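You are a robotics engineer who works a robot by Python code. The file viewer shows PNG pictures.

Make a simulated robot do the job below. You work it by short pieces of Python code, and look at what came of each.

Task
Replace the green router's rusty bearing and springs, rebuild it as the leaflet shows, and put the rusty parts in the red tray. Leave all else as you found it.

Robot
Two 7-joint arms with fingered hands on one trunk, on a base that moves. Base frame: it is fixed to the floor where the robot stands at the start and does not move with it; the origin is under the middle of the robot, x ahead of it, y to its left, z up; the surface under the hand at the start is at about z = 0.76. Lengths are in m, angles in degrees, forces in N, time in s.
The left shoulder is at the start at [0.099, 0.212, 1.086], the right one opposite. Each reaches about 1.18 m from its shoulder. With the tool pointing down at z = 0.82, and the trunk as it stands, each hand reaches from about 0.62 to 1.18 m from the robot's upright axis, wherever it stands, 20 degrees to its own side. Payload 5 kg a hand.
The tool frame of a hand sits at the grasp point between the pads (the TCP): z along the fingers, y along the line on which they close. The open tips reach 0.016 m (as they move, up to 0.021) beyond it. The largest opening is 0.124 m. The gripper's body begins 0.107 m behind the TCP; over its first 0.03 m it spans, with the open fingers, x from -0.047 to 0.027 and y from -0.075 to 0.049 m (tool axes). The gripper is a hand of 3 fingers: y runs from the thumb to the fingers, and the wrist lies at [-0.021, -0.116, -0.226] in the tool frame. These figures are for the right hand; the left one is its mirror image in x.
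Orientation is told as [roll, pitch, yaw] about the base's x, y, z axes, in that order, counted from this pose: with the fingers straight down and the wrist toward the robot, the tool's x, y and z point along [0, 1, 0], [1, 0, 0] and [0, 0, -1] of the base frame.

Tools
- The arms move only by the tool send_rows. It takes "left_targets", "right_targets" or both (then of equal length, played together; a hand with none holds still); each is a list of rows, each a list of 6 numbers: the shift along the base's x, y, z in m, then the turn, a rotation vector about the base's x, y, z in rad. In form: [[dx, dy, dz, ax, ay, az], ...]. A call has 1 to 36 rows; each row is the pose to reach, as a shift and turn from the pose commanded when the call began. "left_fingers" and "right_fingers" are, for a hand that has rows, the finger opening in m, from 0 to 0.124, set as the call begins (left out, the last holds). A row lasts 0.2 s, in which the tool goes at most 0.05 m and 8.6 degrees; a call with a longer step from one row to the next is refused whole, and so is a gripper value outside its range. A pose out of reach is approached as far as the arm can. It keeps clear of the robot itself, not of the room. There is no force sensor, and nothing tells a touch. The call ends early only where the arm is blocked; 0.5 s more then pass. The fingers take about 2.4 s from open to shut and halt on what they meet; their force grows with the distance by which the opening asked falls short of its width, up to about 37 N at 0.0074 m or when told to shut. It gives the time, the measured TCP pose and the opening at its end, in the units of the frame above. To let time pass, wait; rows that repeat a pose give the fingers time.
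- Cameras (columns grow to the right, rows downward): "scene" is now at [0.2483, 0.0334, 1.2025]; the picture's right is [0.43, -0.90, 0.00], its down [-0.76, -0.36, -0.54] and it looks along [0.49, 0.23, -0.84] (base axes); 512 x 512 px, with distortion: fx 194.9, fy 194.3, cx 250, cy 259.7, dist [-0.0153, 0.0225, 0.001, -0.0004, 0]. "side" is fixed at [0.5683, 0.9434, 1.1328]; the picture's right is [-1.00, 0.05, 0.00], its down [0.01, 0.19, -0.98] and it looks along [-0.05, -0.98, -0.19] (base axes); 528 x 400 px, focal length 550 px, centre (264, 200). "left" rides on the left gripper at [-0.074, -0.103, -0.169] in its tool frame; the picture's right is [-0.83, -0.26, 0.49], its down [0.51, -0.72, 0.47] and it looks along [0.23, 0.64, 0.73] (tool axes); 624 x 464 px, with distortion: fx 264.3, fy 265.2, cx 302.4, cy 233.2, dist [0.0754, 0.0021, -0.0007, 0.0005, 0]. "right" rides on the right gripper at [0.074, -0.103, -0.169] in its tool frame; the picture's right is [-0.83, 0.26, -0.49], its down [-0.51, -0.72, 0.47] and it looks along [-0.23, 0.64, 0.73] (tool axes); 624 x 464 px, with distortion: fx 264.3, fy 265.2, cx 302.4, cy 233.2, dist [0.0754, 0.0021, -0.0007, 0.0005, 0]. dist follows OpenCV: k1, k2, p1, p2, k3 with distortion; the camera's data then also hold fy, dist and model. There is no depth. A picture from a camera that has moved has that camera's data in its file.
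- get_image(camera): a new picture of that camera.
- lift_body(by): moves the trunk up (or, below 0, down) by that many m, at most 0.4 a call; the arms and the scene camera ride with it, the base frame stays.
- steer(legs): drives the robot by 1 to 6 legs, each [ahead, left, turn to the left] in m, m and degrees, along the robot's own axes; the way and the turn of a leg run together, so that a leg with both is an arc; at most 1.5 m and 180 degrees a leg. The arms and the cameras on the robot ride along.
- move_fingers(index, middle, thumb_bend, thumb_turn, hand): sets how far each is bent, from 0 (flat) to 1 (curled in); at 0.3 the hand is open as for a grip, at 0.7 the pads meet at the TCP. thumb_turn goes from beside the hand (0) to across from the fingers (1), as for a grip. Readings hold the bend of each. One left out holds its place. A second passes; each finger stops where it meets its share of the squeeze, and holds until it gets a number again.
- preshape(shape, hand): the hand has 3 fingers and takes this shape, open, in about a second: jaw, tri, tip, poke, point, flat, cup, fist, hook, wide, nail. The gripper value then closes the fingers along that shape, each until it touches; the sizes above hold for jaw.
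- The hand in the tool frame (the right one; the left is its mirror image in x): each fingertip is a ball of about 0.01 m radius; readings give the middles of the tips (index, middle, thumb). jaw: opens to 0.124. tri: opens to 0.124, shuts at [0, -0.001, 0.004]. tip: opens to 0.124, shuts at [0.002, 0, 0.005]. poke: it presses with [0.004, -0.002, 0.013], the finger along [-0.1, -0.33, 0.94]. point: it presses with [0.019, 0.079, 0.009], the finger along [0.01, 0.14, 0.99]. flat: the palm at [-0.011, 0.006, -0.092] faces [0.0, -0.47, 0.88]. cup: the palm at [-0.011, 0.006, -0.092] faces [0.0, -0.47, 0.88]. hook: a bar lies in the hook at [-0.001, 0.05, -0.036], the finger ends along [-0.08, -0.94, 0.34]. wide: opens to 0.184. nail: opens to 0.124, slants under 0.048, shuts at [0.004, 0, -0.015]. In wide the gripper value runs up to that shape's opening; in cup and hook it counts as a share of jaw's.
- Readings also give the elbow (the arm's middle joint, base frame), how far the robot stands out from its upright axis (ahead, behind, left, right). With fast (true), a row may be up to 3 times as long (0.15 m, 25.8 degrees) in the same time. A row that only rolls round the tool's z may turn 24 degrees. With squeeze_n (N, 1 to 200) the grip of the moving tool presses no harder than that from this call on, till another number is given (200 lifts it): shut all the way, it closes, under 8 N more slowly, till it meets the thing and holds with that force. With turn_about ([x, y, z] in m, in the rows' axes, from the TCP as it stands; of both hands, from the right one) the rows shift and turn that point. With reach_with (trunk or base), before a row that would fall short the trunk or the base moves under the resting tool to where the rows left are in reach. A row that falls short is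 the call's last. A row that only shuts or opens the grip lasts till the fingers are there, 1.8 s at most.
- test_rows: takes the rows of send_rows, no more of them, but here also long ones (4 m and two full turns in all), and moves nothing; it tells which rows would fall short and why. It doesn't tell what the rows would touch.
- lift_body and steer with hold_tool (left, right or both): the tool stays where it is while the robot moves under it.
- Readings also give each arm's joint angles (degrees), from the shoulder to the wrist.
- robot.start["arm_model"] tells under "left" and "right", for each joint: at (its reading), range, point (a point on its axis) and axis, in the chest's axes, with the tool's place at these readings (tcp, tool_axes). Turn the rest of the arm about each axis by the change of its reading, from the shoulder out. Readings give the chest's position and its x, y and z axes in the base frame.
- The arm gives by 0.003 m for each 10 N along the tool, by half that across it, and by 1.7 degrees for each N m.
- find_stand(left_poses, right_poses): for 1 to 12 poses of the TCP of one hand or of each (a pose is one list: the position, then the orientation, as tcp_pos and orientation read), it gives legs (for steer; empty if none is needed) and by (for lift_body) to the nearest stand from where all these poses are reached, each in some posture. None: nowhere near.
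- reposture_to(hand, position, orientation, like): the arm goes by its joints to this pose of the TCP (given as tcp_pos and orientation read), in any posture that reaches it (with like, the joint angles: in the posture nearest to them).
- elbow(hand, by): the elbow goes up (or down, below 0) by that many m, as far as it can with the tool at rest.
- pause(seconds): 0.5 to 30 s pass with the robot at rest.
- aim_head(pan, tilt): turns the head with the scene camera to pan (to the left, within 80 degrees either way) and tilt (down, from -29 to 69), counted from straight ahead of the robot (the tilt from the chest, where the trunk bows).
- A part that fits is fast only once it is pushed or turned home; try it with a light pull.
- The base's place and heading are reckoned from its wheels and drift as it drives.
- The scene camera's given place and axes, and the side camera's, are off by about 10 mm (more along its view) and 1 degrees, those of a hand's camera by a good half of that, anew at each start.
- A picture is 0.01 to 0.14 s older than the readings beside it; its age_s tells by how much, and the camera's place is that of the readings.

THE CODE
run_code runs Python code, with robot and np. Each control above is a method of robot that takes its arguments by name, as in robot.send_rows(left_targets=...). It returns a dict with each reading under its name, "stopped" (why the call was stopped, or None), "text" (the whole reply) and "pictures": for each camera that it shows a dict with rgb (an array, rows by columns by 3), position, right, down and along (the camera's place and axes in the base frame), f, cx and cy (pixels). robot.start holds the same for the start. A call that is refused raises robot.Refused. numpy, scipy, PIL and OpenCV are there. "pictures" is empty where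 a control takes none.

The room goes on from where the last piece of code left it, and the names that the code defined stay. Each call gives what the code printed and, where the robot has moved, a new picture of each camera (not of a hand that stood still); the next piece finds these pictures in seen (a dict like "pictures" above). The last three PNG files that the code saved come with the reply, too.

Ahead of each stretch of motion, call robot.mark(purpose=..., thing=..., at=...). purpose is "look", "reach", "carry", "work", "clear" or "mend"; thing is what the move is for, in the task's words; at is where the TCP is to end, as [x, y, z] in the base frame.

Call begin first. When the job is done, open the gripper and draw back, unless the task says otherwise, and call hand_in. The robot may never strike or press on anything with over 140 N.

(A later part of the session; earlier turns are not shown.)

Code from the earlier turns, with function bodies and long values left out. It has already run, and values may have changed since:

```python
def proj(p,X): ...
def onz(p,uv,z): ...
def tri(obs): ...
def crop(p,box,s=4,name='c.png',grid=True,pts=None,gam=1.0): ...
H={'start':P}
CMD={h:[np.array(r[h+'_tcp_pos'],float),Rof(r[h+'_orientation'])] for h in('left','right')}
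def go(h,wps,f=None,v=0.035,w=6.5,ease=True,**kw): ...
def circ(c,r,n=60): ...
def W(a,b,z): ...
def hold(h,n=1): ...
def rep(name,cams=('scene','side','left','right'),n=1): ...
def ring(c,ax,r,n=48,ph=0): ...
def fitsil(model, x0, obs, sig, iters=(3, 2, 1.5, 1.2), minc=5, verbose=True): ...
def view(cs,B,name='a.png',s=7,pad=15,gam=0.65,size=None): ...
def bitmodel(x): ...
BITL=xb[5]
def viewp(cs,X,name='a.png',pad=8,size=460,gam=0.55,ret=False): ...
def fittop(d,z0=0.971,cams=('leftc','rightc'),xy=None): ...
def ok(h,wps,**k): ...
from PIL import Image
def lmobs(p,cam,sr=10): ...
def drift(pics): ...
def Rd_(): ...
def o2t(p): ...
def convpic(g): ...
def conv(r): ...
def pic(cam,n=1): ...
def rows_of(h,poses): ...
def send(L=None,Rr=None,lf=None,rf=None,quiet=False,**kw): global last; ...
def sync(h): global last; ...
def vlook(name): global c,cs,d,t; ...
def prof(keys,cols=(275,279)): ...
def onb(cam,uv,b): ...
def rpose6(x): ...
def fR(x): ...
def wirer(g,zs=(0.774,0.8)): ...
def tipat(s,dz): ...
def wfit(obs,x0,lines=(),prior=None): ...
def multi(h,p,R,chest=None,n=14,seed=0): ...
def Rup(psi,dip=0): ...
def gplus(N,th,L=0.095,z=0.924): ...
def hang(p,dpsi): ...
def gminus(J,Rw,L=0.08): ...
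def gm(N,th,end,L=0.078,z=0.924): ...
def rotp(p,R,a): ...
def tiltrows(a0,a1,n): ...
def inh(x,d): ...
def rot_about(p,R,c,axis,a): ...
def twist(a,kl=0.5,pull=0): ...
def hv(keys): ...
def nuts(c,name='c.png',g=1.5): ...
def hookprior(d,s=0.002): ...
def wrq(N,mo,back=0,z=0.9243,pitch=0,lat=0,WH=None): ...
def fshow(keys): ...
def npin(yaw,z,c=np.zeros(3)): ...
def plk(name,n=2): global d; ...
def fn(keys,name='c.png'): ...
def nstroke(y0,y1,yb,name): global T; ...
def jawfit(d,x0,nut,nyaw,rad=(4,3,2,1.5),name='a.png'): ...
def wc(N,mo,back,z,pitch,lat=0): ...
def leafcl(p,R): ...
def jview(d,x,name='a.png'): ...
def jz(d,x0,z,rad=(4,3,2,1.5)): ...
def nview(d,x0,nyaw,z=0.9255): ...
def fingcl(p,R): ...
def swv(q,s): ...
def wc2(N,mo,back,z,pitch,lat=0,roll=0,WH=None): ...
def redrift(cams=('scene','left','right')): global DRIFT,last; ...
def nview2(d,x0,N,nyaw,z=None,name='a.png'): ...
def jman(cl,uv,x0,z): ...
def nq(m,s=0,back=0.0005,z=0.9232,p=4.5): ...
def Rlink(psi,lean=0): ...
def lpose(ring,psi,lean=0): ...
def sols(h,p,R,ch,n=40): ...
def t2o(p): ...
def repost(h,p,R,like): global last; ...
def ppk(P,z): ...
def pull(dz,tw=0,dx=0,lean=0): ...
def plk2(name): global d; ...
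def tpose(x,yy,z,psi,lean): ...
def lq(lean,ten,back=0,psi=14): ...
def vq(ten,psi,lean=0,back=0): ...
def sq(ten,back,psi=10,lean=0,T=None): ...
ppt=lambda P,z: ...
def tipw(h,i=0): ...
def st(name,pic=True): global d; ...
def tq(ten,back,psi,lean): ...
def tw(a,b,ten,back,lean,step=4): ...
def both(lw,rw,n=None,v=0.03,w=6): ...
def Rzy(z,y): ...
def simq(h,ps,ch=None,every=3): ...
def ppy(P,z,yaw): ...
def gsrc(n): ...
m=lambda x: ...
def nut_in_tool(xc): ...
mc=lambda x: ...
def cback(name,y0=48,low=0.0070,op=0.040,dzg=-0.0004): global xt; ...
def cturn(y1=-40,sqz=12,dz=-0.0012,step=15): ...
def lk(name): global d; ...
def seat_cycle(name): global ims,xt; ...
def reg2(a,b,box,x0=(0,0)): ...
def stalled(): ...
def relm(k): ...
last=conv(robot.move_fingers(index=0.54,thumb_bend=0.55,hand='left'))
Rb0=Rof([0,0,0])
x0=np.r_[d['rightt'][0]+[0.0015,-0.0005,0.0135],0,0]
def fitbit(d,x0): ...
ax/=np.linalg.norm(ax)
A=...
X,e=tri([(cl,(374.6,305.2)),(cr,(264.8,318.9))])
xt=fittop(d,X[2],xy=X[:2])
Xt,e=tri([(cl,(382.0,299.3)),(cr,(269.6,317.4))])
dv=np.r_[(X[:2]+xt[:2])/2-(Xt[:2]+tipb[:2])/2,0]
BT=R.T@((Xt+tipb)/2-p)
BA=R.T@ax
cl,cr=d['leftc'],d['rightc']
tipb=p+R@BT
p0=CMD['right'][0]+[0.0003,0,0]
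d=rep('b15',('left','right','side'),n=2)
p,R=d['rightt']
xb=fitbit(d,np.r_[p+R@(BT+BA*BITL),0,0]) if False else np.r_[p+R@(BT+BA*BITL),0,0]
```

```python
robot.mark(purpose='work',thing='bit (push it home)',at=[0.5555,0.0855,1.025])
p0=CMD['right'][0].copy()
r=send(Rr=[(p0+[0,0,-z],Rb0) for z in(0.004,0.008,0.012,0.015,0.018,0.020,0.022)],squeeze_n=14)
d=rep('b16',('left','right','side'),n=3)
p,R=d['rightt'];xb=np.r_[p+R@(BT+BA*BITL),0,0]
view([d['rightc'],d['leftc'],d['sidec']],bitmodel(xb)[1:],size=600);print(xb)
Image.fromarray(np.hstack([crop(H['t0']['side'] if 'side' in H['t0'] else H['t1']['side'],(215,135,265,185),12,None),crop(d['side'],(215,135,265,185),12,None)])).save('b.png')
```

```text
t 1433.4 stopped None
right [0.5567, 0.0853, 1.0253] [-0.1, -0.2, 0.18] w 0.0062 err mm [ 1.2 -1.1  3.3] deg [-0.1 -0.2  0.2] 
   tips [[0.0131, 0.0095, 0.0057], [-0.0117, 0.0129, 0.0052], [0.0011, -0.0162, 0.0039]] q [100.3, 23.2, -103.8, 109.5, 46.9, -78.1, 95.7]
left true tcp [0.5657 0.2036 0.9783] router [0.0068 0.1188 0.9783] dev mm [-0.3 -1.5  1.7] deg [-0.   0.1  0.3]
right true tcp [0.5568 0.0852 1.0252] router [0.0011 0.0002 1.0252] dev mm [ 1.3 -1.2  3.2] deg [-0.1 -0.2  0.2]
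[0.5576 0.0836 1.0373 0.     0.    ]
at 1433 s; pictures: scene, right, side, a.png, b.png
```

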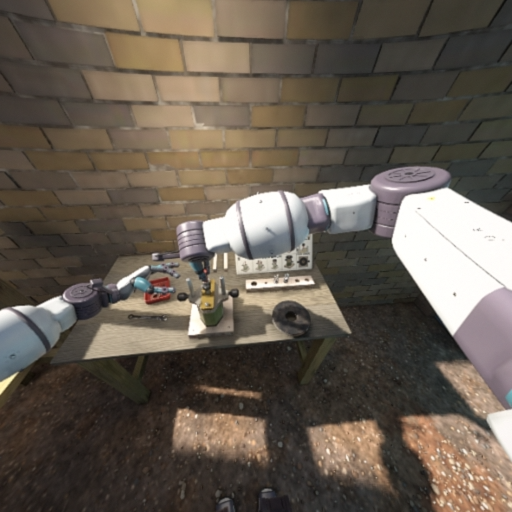

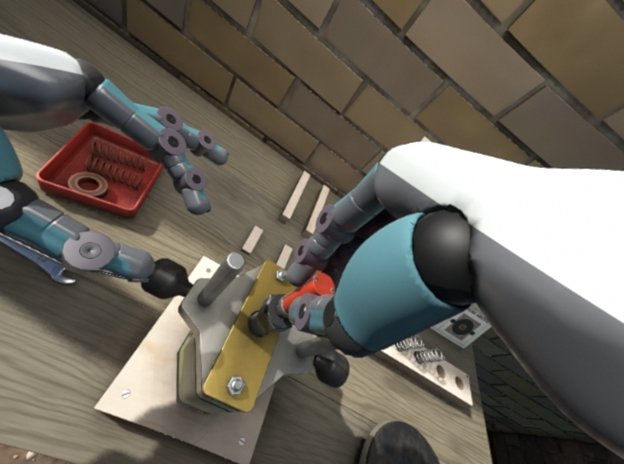

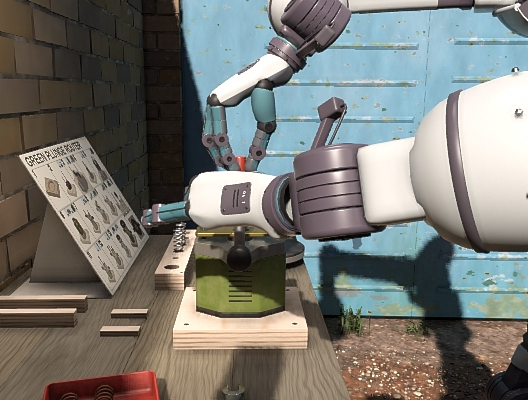

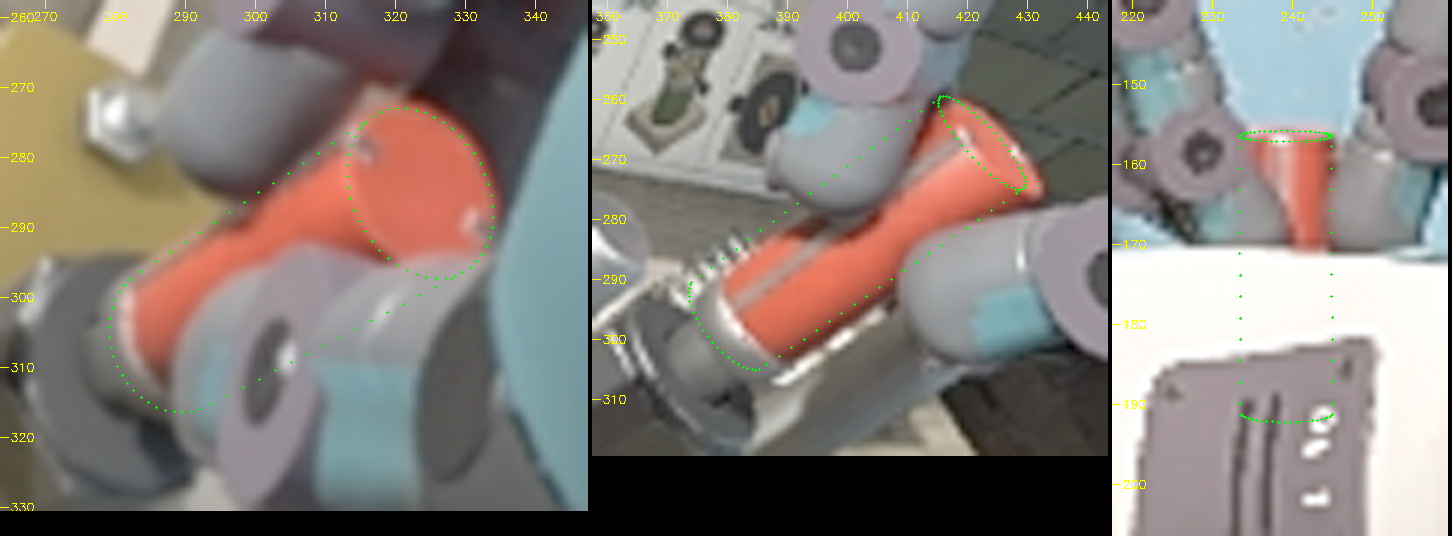

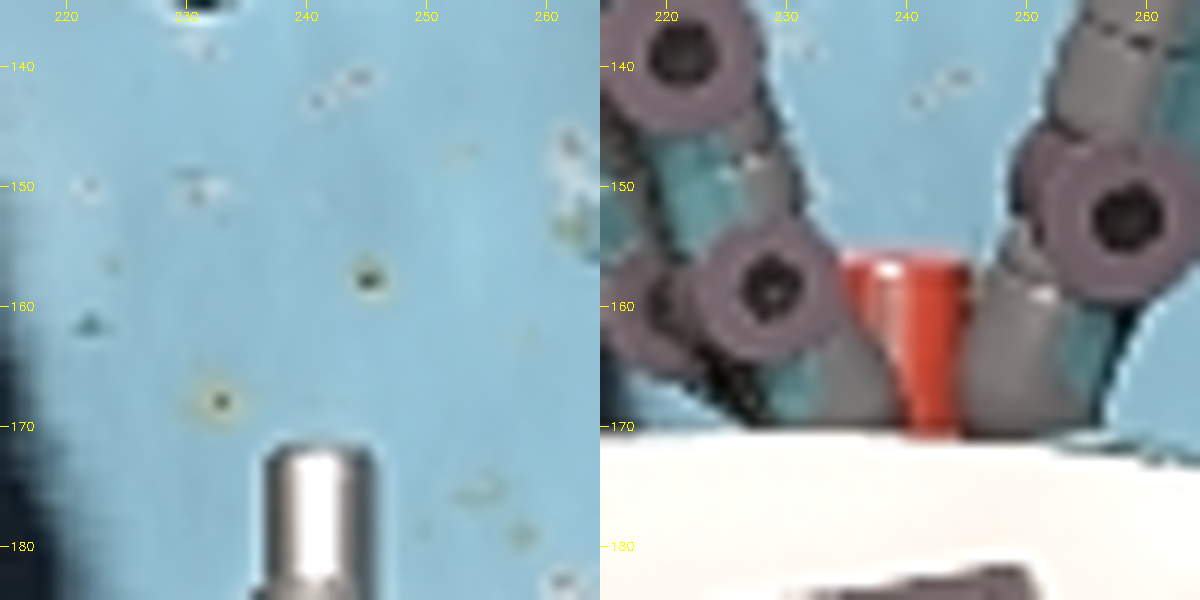

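```python
s0=H['start']['side']
Image.fromarray(np.hstack([crop(s0,(225,145,255,175),20,None),crop(d['side'],(225,145,255,175),20,None)])).save('a.png')
def edge_v(im,u0,u1,v0,v1):
    a=im['rgb'][v0:v1,u0:u1].astype(float);s=(a[...,0]-a[...,2]).mean(1);m=(s[:2].mean()+s[-2:].mean())/2
    i=np.argmax(s>m);return v0+i-1+(m-s[i-1])/(s[i]-s[i-1])
print(edge_v(s0,241,245,151,161),edge_v(d['side'],241,245,151,161))
print([k for k in H if H[k].get('r',{}).get('clock',999)<110])
```

```text
155.52880184331798 155.87051792828686
['s2', 'b0', 'b1', 'b2', 'g0', 'g1', 'g2', 'g3', 'g4', 'g5', 'g6', 'g7', 'g8', 'g9', 's0', 's1', 's3', 's4', 's5', 's6', 's7', 'c0']
at 1433 s; pictures: a.png
```

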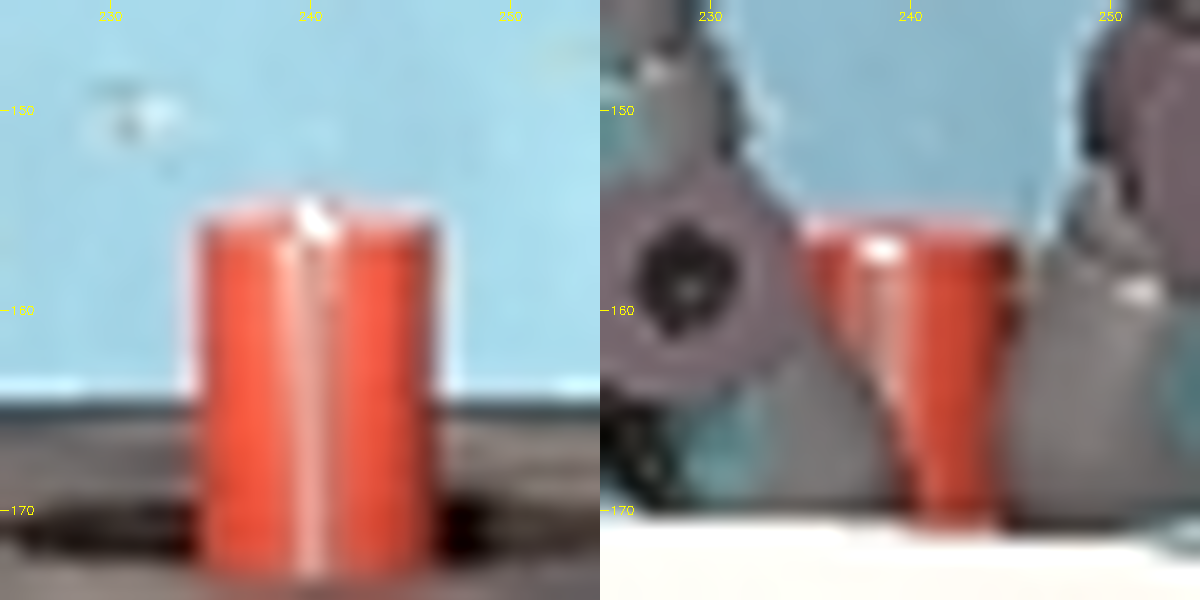

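```python
robot.mark(purpose='clear',thing='bit',at=[0.557,0.085,1.07])
p0=CMD['right'][0].copy()
send(Rr=[(p0+[0,0,0.002],Rb0),(p0+[0,0,0.003],Rb0),(p0+[0,0,0.003],Rb0)],rf=0.040,quiet=True);print(last['right_gripper_width'])
SP1=np.array([0.688,-0.228,0.84]);ps=SP1+[-0.001,0,-0.006]
robot.mark(purpose='reach',thing='first new spring',at=[float(v) for v in ps])
rw=[(p0+[0,0,0.02],Rb0,0.012),(p0+[0,0,0.05],Rb0,0.02),([0.60,-0.04,1.065],Rb0),([0.672,-0.20,0.97],Rb0),(ps+[0,0,0.06],Rb0),(ps+[0,0,0.036],Rb0,0.015)]
if ok('right',rw): r=go('right',rw)
d=rep('p10',('left','right','side'),n=4)
cl,cr,cs_=d['leftc'],d['rightc'],d['sidec']
spm=lambda x:[np.vstack([ring(x[:3],[x[3],x[4],1],0.011),ring(x[:3]-0.045*np.array([x[3],x[4],1]),[x[3],x[4],1],0.011)])]
X=np.vstack([circ(SP1,0.011,30),circ(np.r_[SP1[:2],0.7945],0.012,30)])
viewp([cr,cl,cs_],X,size=540,pad=12,gam=0.7)
```

```text
0.0272
t 1439.1 stopped None
right [0.6875, -0.2297, 0.8707] [-0.1, -0.1, 0.18] w 0.0389 err mm [ 0.5 -1.7  0.7] deg [-0.1 -0.1  0.2] 
   tips [[0.0122, 0.0307, 0.005], [-0.0122, 0.0302, 0.0054], [0.0011, -0.0303, 0.004]] q [91.1, 45.7, -109.2, 91.4, 42.1, -45.5, 72.9]
left true tcp [0.5665 0.2036 0.9786] router [0.0076 0.1189 0.9786] dev mm [ 0.5 -1.4  2. ] deg [-0.1  0.   0.2]
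right true tcp [ 0.6858 -0.2289  0.8715] router [ 0.1386 -0.3103  0.8715] dev mm [-1.2 -0.9  1.5] deg [-0.2 -0.1  0.3]
at 1439 s; pictures: scene, right, side, a.png
```

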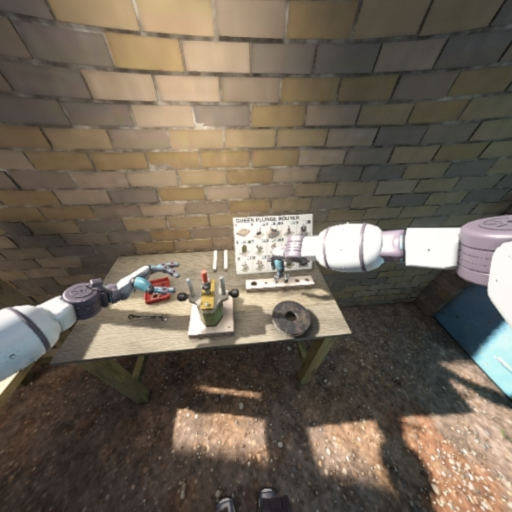

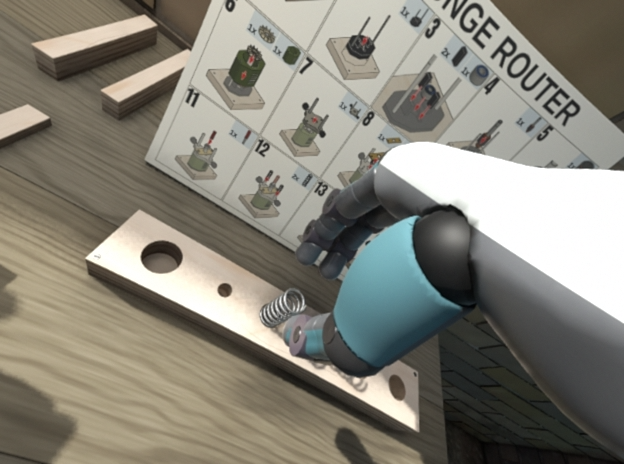

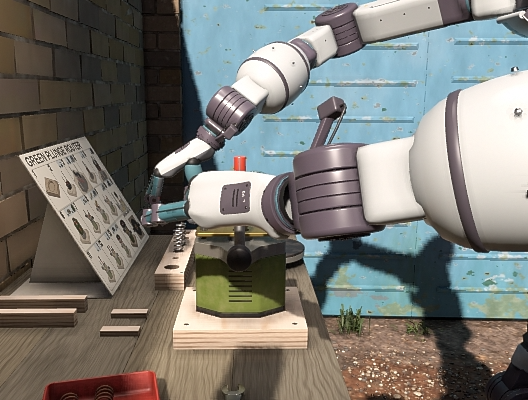

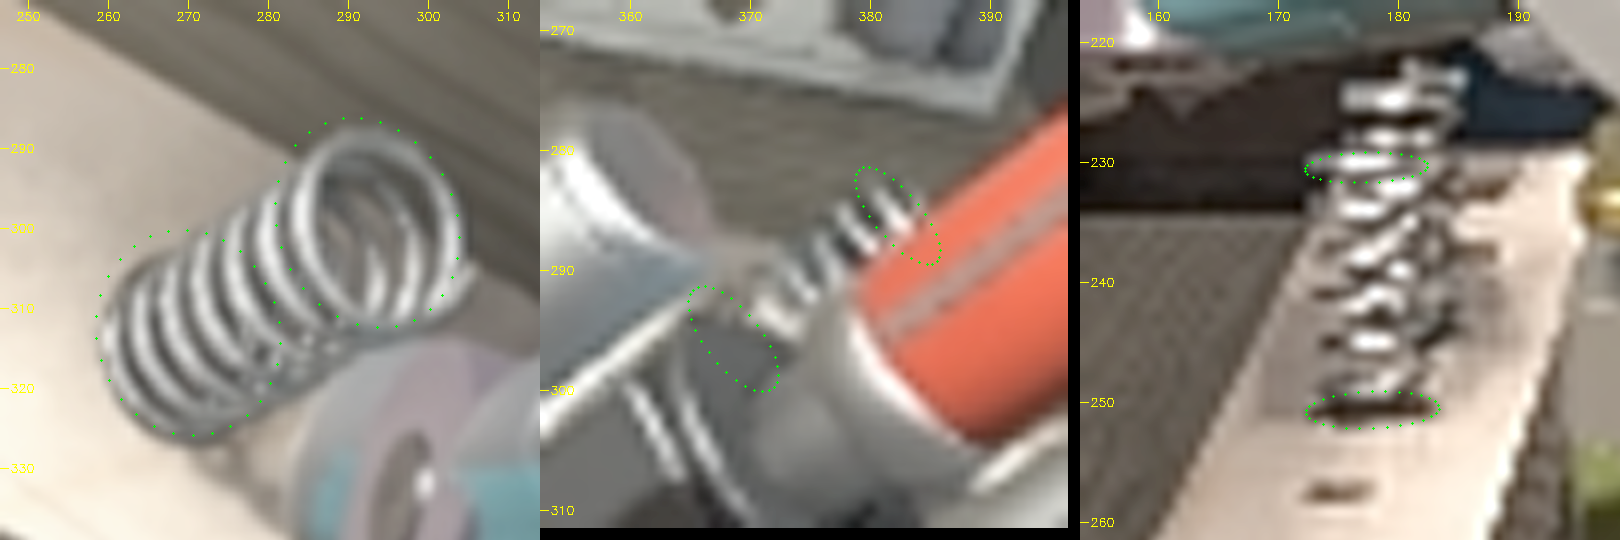

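```python
T1,e=tri([(cr,(293.7,300.3)),(cs_,(179.3,224.6))]);print(T1,e)
B1=onz(cr,(270.3,314.5),0.7945)[0];print(B1)
print([np.linalg.norm(onz(cr,(293.7,288.2),z)[0]-onz(cr,(294.3,312.3),z)[0]).round(4) for z in(0.84,0.853)])
for k in('z30','z31','z32'):
    c=H[k]['rightc'];print(k,proj(c,np.array([T1,B1,[0.686,-0.278,0.853],[0.686,-0.278,0.7945]])).round(1).tolist())
X=np.vstack([circ(T1,0.0105,30),circ(B1,0.011,30),circ([0.686,-0.278,0.853],0.0105,30),circ([0.686,-0.278,0.7945],0.011,30)])
viewp([H['z30']['rightc'],H['z32']['rightc']],X,size=800,pad=10,gam=0.8)
```

```text
[ 0.682  -0.2243  0.8533] [array([ 0.8, -1.5]), array([0.6, 0.3])]
[ 0.6865 -0.2286  0.7945]
[np.float64(0.0203), np.float64(0.019)]
z30 [[175.3, 92.3], [174.2, 138.3], [228.8, 126.8], [214.5, 164.4]]
z31 [[254.8, 51.3], [240.1, 112.4], [302.7, 99.7], [274.6, 148.3]]
z32 [[269.2, 9.1], [250.4, 85.5], [322.5, 65.5], [288.1, 125.5]]
at 1439 s; pictures: a.png
```

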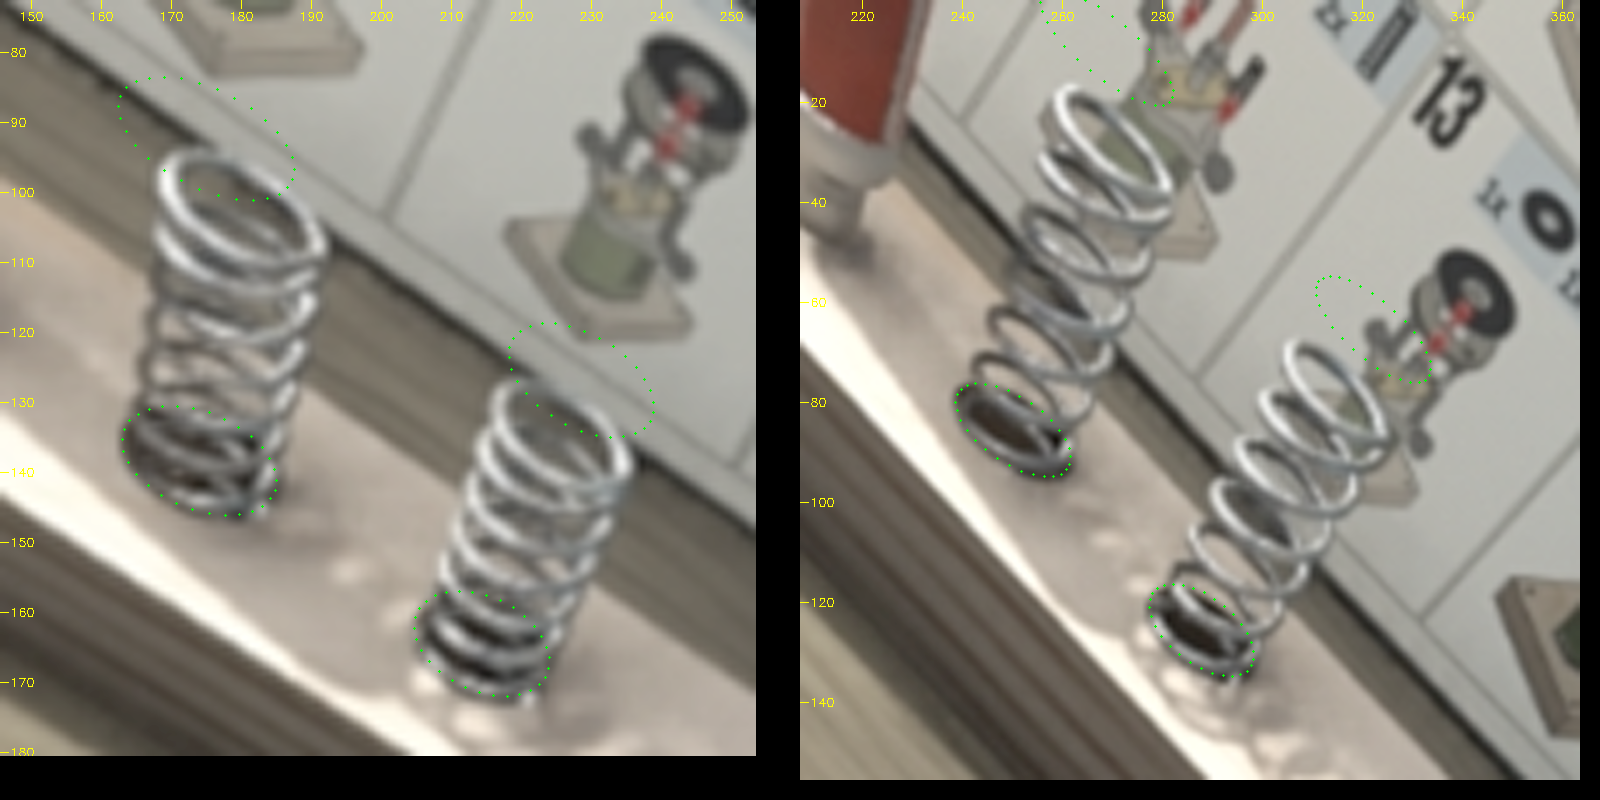

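```python
ca,cb=H['z30']['rightc'],H['z32']['rightc']
T1,e=tri([(cr,(293.7,300.3)),(ca,(180,102.5)),(cb,(270,28))]);print(T1,e)
T2,e=tri([(ca,(225.8,134.5)),(cb,(315,78))]);print(T2,e)
B2=onz(cb,(288,125.5),0.7945)[0];print(B2,onz(cb,(250.3,85.5),0.7945))
X=np.vstack([circ(T1,0.010,30),circ(B1,0.011,30),circ(T2,0.010,30),circ(B2,0.011,30)])
viewp([ca,cb,cs_],X,size=540,pad=10,gam=0.8)
```

```text
[ 0.6857 -0.228   0.8431] [array([-0.1,  0.1]), array([-0.3, -0.2]), array([0.3, 0.2])]
[ 0.6855 -0.278   0.8428] [array([-0., -0.]), array([0., 0.])]
[ 0.6859 -0.278   0.7945] [[ 0.6864 -0.2285  0.7945]]
at 1439 s; pictures: a.png
```

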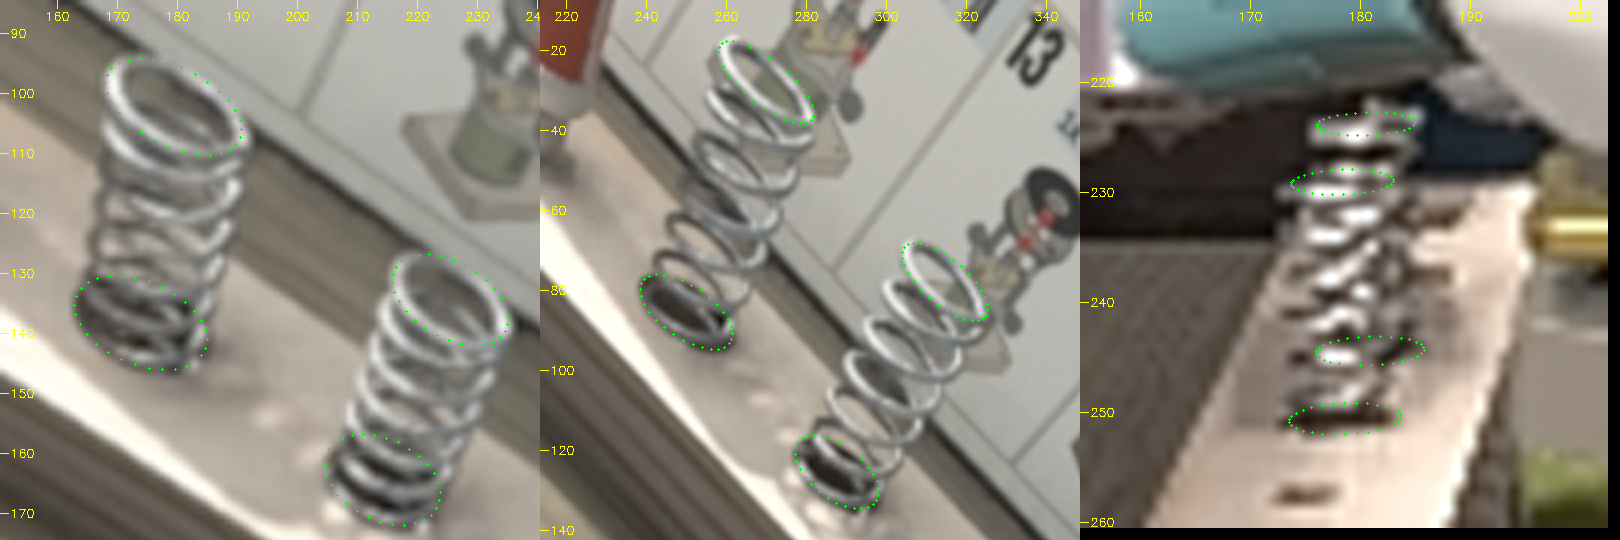

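```python
dv=np.array([0.6846,-0.2277,0.8345])-d['rightt'][0]
p=CMD['right'][0]+dv
r=go('right',[(p+[0,0,0.02],Rb0),(p,Rb0)],v=0.012,ease=False,quiet=True)
r=send(Rr=hold('right',2),rf=0.0,squeeze_n=5)
d=rep('p11',('right',),n=2)
crop(d['right'],(250,240,360,350),8,'a.png',gam=0.7);
```

```text
t 1442.1 stopped None
right [0.6853, -0.2282, 0.8331] [-0.1, -0.1, 0.18] w 0.011 err mm [-0.5 -1.4  0.1] deg [-0.1 -0.1  0.2] 
   tips [[0.0119, 0.0132, 0.0057], [-0.013, 0.0148, 0.0052], [0.0003, -0.0183, 0.0038]] q [88.2, 44.2, -109.5, 88.6, 39.2, -43.4, 74.9]
right true tcp [ 0.6849 -0.2279  0.8345] router [ 0.1376 -0.3093  0.8345] dev mm [-0.9 -1.1  1.5] deg [-0.2 -0.1  0.2]
at 1442 s; pictures: scene, right, side, a.png
```

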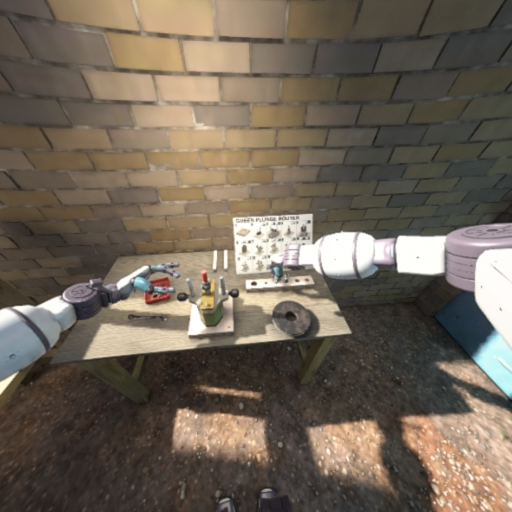

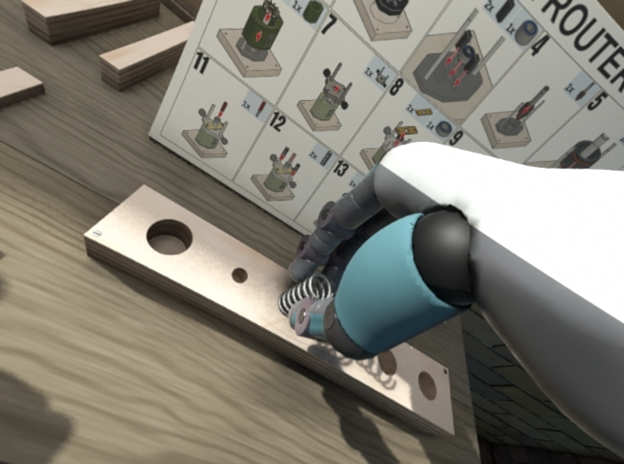

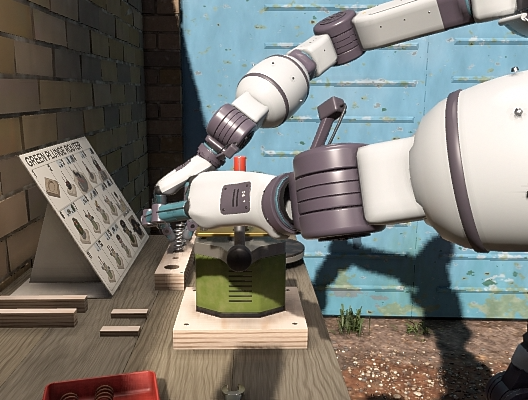

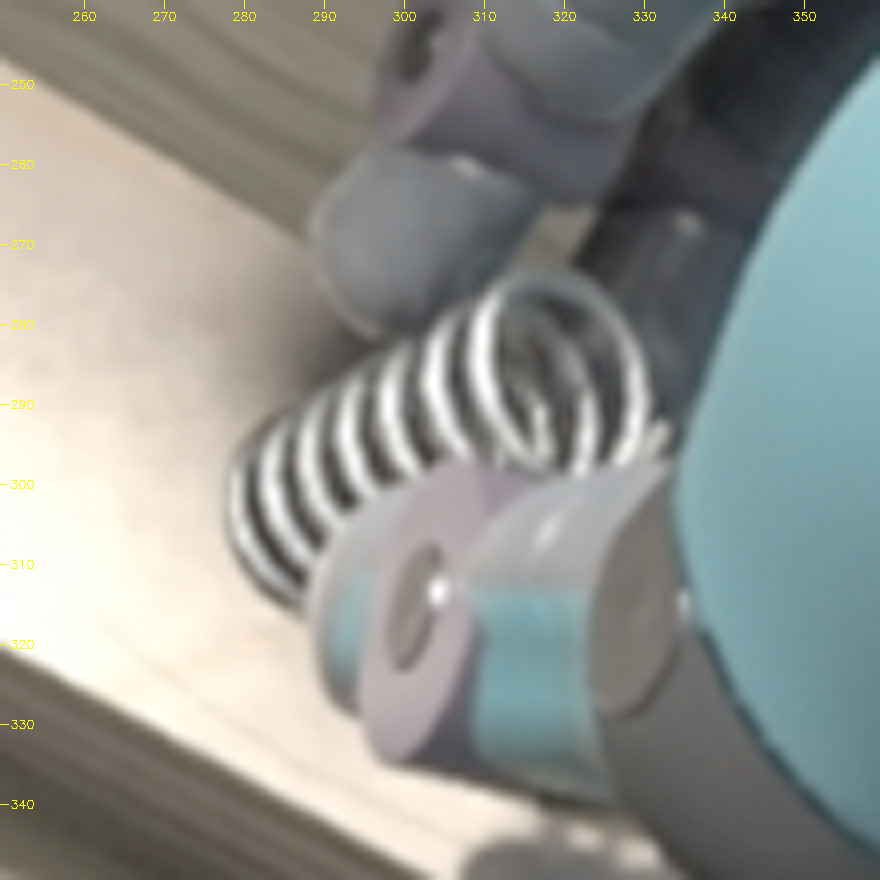

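```python
CRt=W(0,-0.060,1.005);CLt=W(0,0.060,1.005);print(CRt,CLt)
robot.mark(purpose='carry',thing='first new spring',at=[float(v) for v in CRt+[0,0,-0.038]])
p0=CMD['right'][0].copy()
rw=[(p0+[0,0,0.025],Rb0,0.008),(p0+[0,0.002,0.07],Rb0,0.025),([0.65,-0.14,1.02],Rb0),([0.58,-0.02,1.092],Rb0),(CRt+[-0.001,0.001,0.085],Rb0,0.018),(CRt+[-0.001,0.001,0.072],Rb0,0.008)]
if ok('right',rw): r=go('right',rw,v=0.03)
d=rep('p12',('left','right','side'),n=4)
cl,cr,cs_=d['leftc'],d['rightc'],d['sidec']
c=H['p11'];p,R=c['rightt'];STt=R.T@(T1-p);SBt=R.T@(T1-[0,0,0.068]-p)
p,R=d['rightt'];X=np.vstack([circ(p+R@STt,0.0105,30),circ(p+R@SBt,0.0105,30),circ(CRt,0.008,24)])
viewp([cl,cr,cs_],X,size=560,pad=8,gam=0.7)
```

```text
[0.5541 0.025  1.005 ] [0.5573 0.145  1.005 ]
t 1447.1 stopped None
right [0.5533, 0.0244, 1.0784] [-0.1, -0.1, 0.18] w 0.0106 err mm [ 0.2 -1.6  1.4] deg [-0.1 -0.1  0.2] 
   tips [[0.0113, 0.0129, 0.0055], [-0.0114, 0.0148, 0.005], [0.0003, -0.0183, 0.0038]] q [105.2, 31.1, -102.6, 115.4, 51.0, -78.0, 92.2]
left true tcp [0.5663 0.2038 0.9786] router [0.0074 0.1191 0.9786] dev mm [ 0.3 -1.2  2. ] deg [-0.   0.   0.2]
right true tcp [0.553  0.0248 1.0788] router [-0.001  -0.0602  1.0788] dev mm [-0.1 -1.2  1.8] deg [-0.2 -0.2  0.2]
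at 1447 s; pictures: scene, right, side, a.png
```

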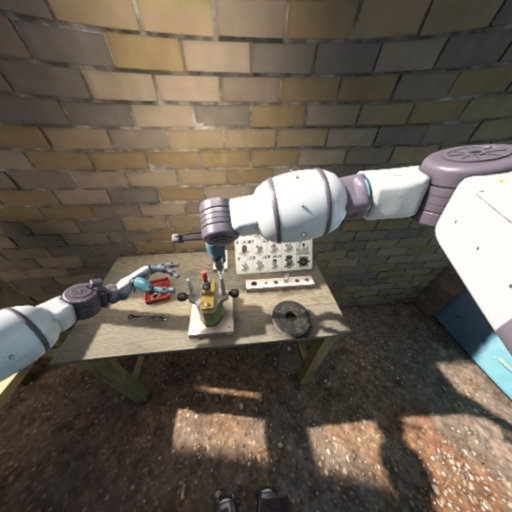

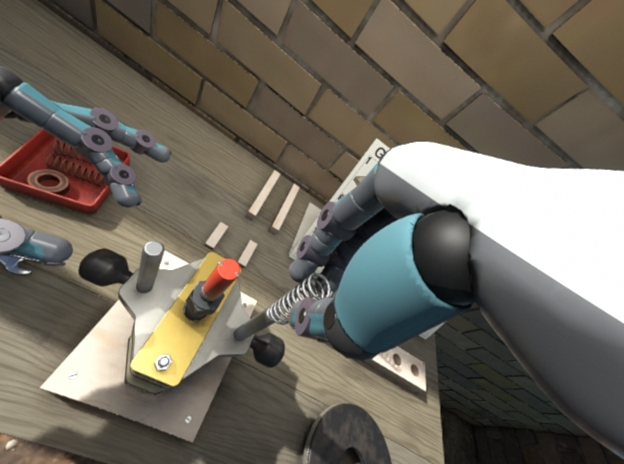

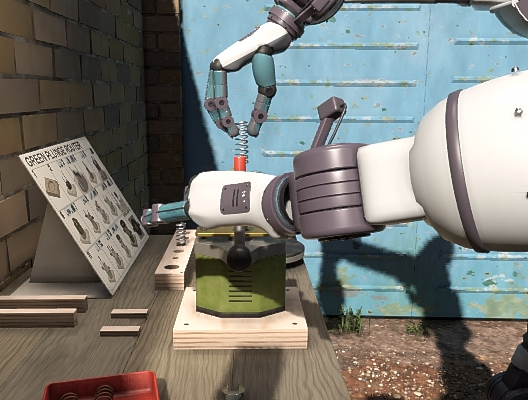

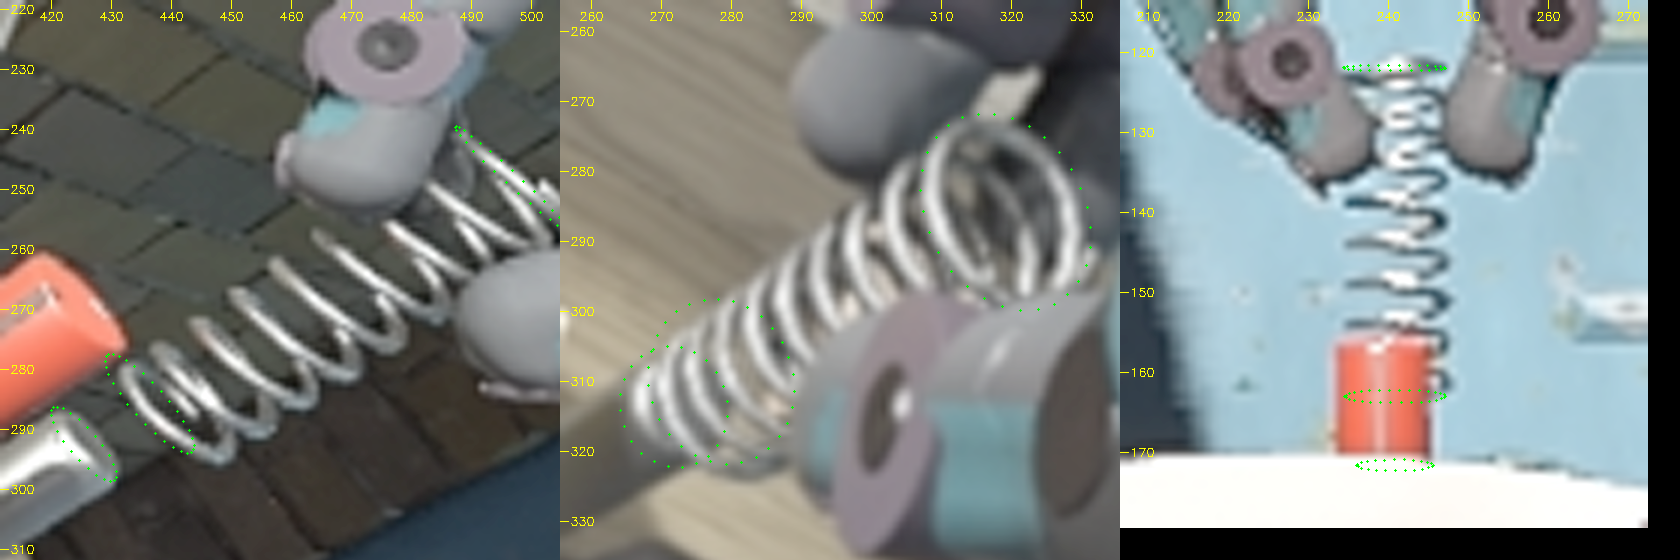

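```python
Sb,e=tri([(cl,(440.8,287.6)),(cr,(278.4,311.6)),(cs_,(241.4,162.0))]);print(Sb,e)
St,e=tri([(cr,(319.2,286.3)),(cs_,(241.2,122.3)),(cl,(499.5,251))]);print(St,e)
for k in('b13','b14','b16'):
    print(k,proj(H[k]['rightc'],CRt).round(1),proj(H[k]['rightc'],CLt).round(1))
colm=lambda x:[np.vstack([circ(x,0.007,30),circ(x-[0,0,0.001],0.008,30),circ(x-[0,0,0.03],0.008,30)])]
def near(c,X,r): m=proj(c,X)[0];return lambda p:np.linalg.norm(p-m,axis=1)<r
cp=H['c18']
CR1=fitsil(colm,CRt,[(cl,0,near(cl,CRt,14)),(cp['leftc'],0,near(cp['leftc'],CRt,16)),(H['z34']['rightc'],0,near(H['z34']['rightc'],CRt,22))],[.002]*3);print(CR1)
CL1=fitsil(colm,CLt,[(cl,0,near(cl,CLt,18)),(cr,0,near(cr,CLt,18)),(H['b16']['rightc'],0,near(H['b16']['rightc'],CLt,18))],[.002]*3);print(CL1)
A=viewp([cl,cr],np.vstack([circ(Sb,0.0105,30),circ(CR1,0.008,24)]),size=660,ret=True,gam=0.7)
B=viewp([cl,cr],circ(CL1,0.008,24),size=660,ret=True,gam=0.9)
Image.fromarray(np.vstack([A,B])).save('a.png')
```

```text
[0.5515 0.0245 1.0214] [array([-1.4, -1. ]), array([0.6, 0.1]), array([ 0.9, -0.1])]
[0.5522 0.0243 1.0873] [array([0.1, 1.4]), array([ 0.6, -0.2]), array([-1.8, -1.6])]
b13 [[329.9 340.9]] [[218.8 278.2]]
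b14 [[334.9 338.9]] [[222.3 274.8]]
b16 [[357.8 334. ]] [[233.9 261.2]]
fit n [23, 15, 30] med px 0.2
[0.5534 0.0247 1.0023]
fit n [28, 28, 24] med px 0.52
[0.5574 0.1432 1.005 ]
at 1447 s; pictures: a.png
```

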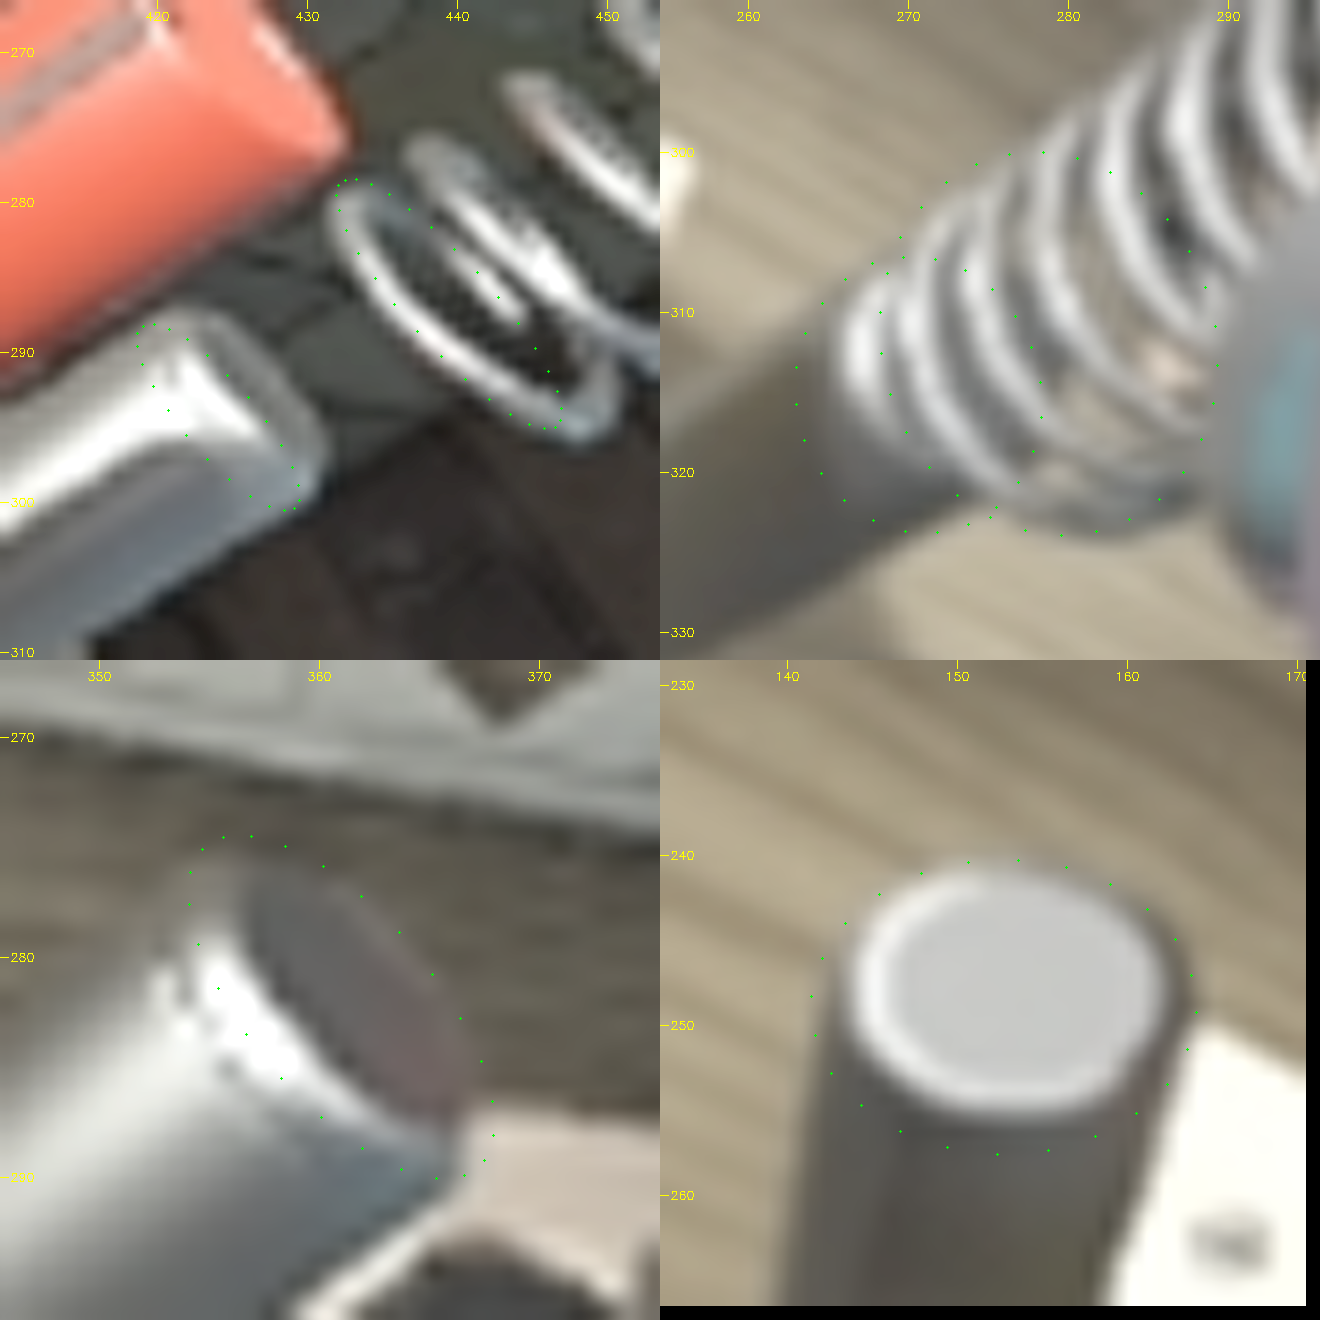

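```python
p,R=d['rightt'];SBt=R.T@(Sb-p);STt=R.T@(St-p)
p0=CMD['right'][0]+[0.0017,0.0004,0]
r=send(Rr=[(p0+[0,0,-z],Rb0) for z in(0.004,0.009,0.013)])
d=rep('p13',('left','right','side'),n=4);cl,cr,cs_=d['leftc'],d['rightc'],d['sidec']
p,R=d['rightt'];Sb=p+R@SBt;print(Sb)
viewp([cl,cr],np.vstack([circ(Sb,0.0105,30),circ(CRt,0.0078,24),circ(CRt-[0,0,0.03],0.0078,24)]),size=800,gam=0.7)
```

```text
t 1448.1 stopped None
right [0.5542, 0.0262, 1.0647] [-0.1, -0.1, 0.18] w 0.011 err mm [-0.6 -0.2  0.7] deg [-0.1 -0.1  0.2] 
   tips [[0.0121, 0.0131, 0.0046], [-0.0114, 0.0148, 0.005], [-0.0002, -0.0193, 0.0046]] q [104.0, 30.8, -103.0, 114.9, 49.7, -77.6, 92.4]
left true tcp [0.5662 0.2037 0.9787] router [0.0073 0.119  0.9787] dev mm [ 0.2 -1.3  2.1] deg [-0.   0.   0.2]
right true tcp [0.5541 0.026  1.0647] router [ 0.     -0.059   1.0647] dev mm [-0.7 -0.4  0.7] deg [-0.1 -0.2  0.2]
[0.5527 0.0258 1.0074]
at 1448 s; pictures: scene, right, side, a.png
```

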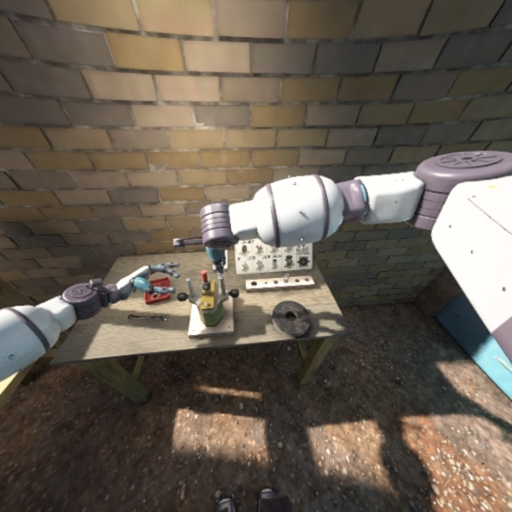

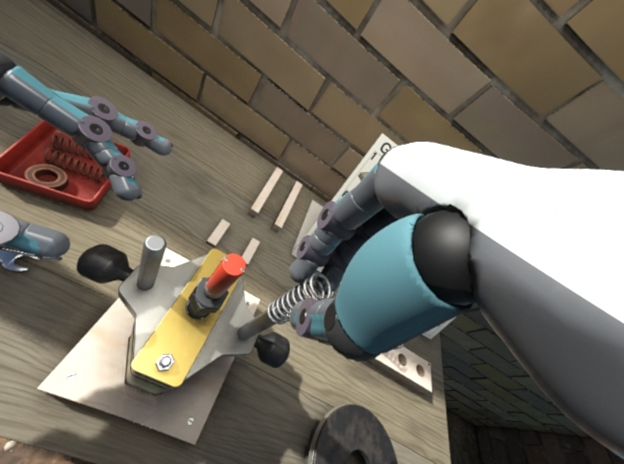

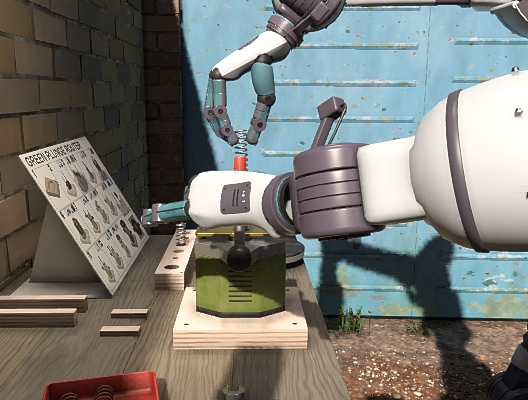

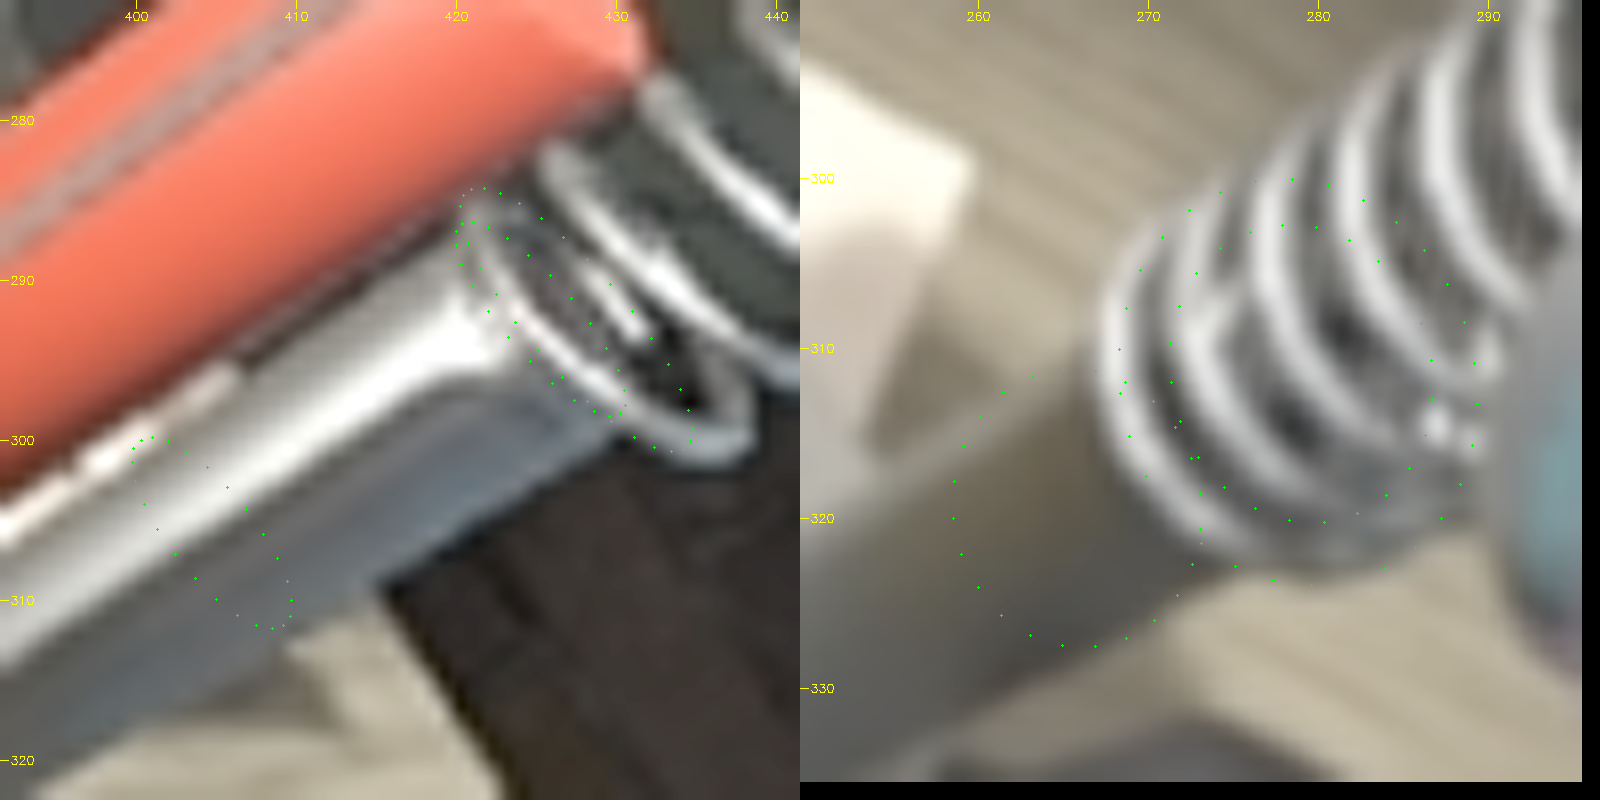

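```python
p0=CMD['right'][0]+[0.0022,-0.0015,0]
r=send(Rr=[(p0+[0,0,-z],Rb0) for z in(0.0,0.002,0.004,0.007,0.010,0.014)])
d=rep('p14',('left','right','side'),n=3);cl,cr,cs_=d['leftc'],d['rightc'],d['sidec']
p,R=d['rightt'];Sb=p+R@SBt;print(Sb)
viewp([cl,cr],np.vstack([circ(Sb,0.0105,30),circ(p+R@STt,0.0105,30),circ(CRt-[0,0,0.03],0.0078,24)]),size=800,gam=0.7)
```

```text
t 1449.5 stopped None
right [0.5578, 0.0218, 1.0508] [-0.1, -0.1, 0.18] w 0.0121 err mm [ 0.8 -3.1  0.8] deg [-0.1 -0.1  0.2] 
   tips [[0.0124, 0.0119, 0.0053], [-0.0114, 0.0148, 0.005], [0.0006, -0.0196, 0.0031]] q [103.1, 30.8, -104.0, 114.2, 48.5, -76.5, 92.7]
left true tcp [0.5663 0.2036 0.9788] router [0.0073 0.1188 0.9788] dev mm [ 0.2 -1.5  2.2] deg [-0.1 -0.   0.2]
right true tcp [0.5578 0.024  1.0509] router [ 0.0038 -0.0609  1.0509] dev mm [ 0.9 -0.9  0.9] deg [-0.1 -0.2  0.2]
[0.5563 0.0238 0.9936]
at 1450 s; pictures: scene, right, side, a.png
```

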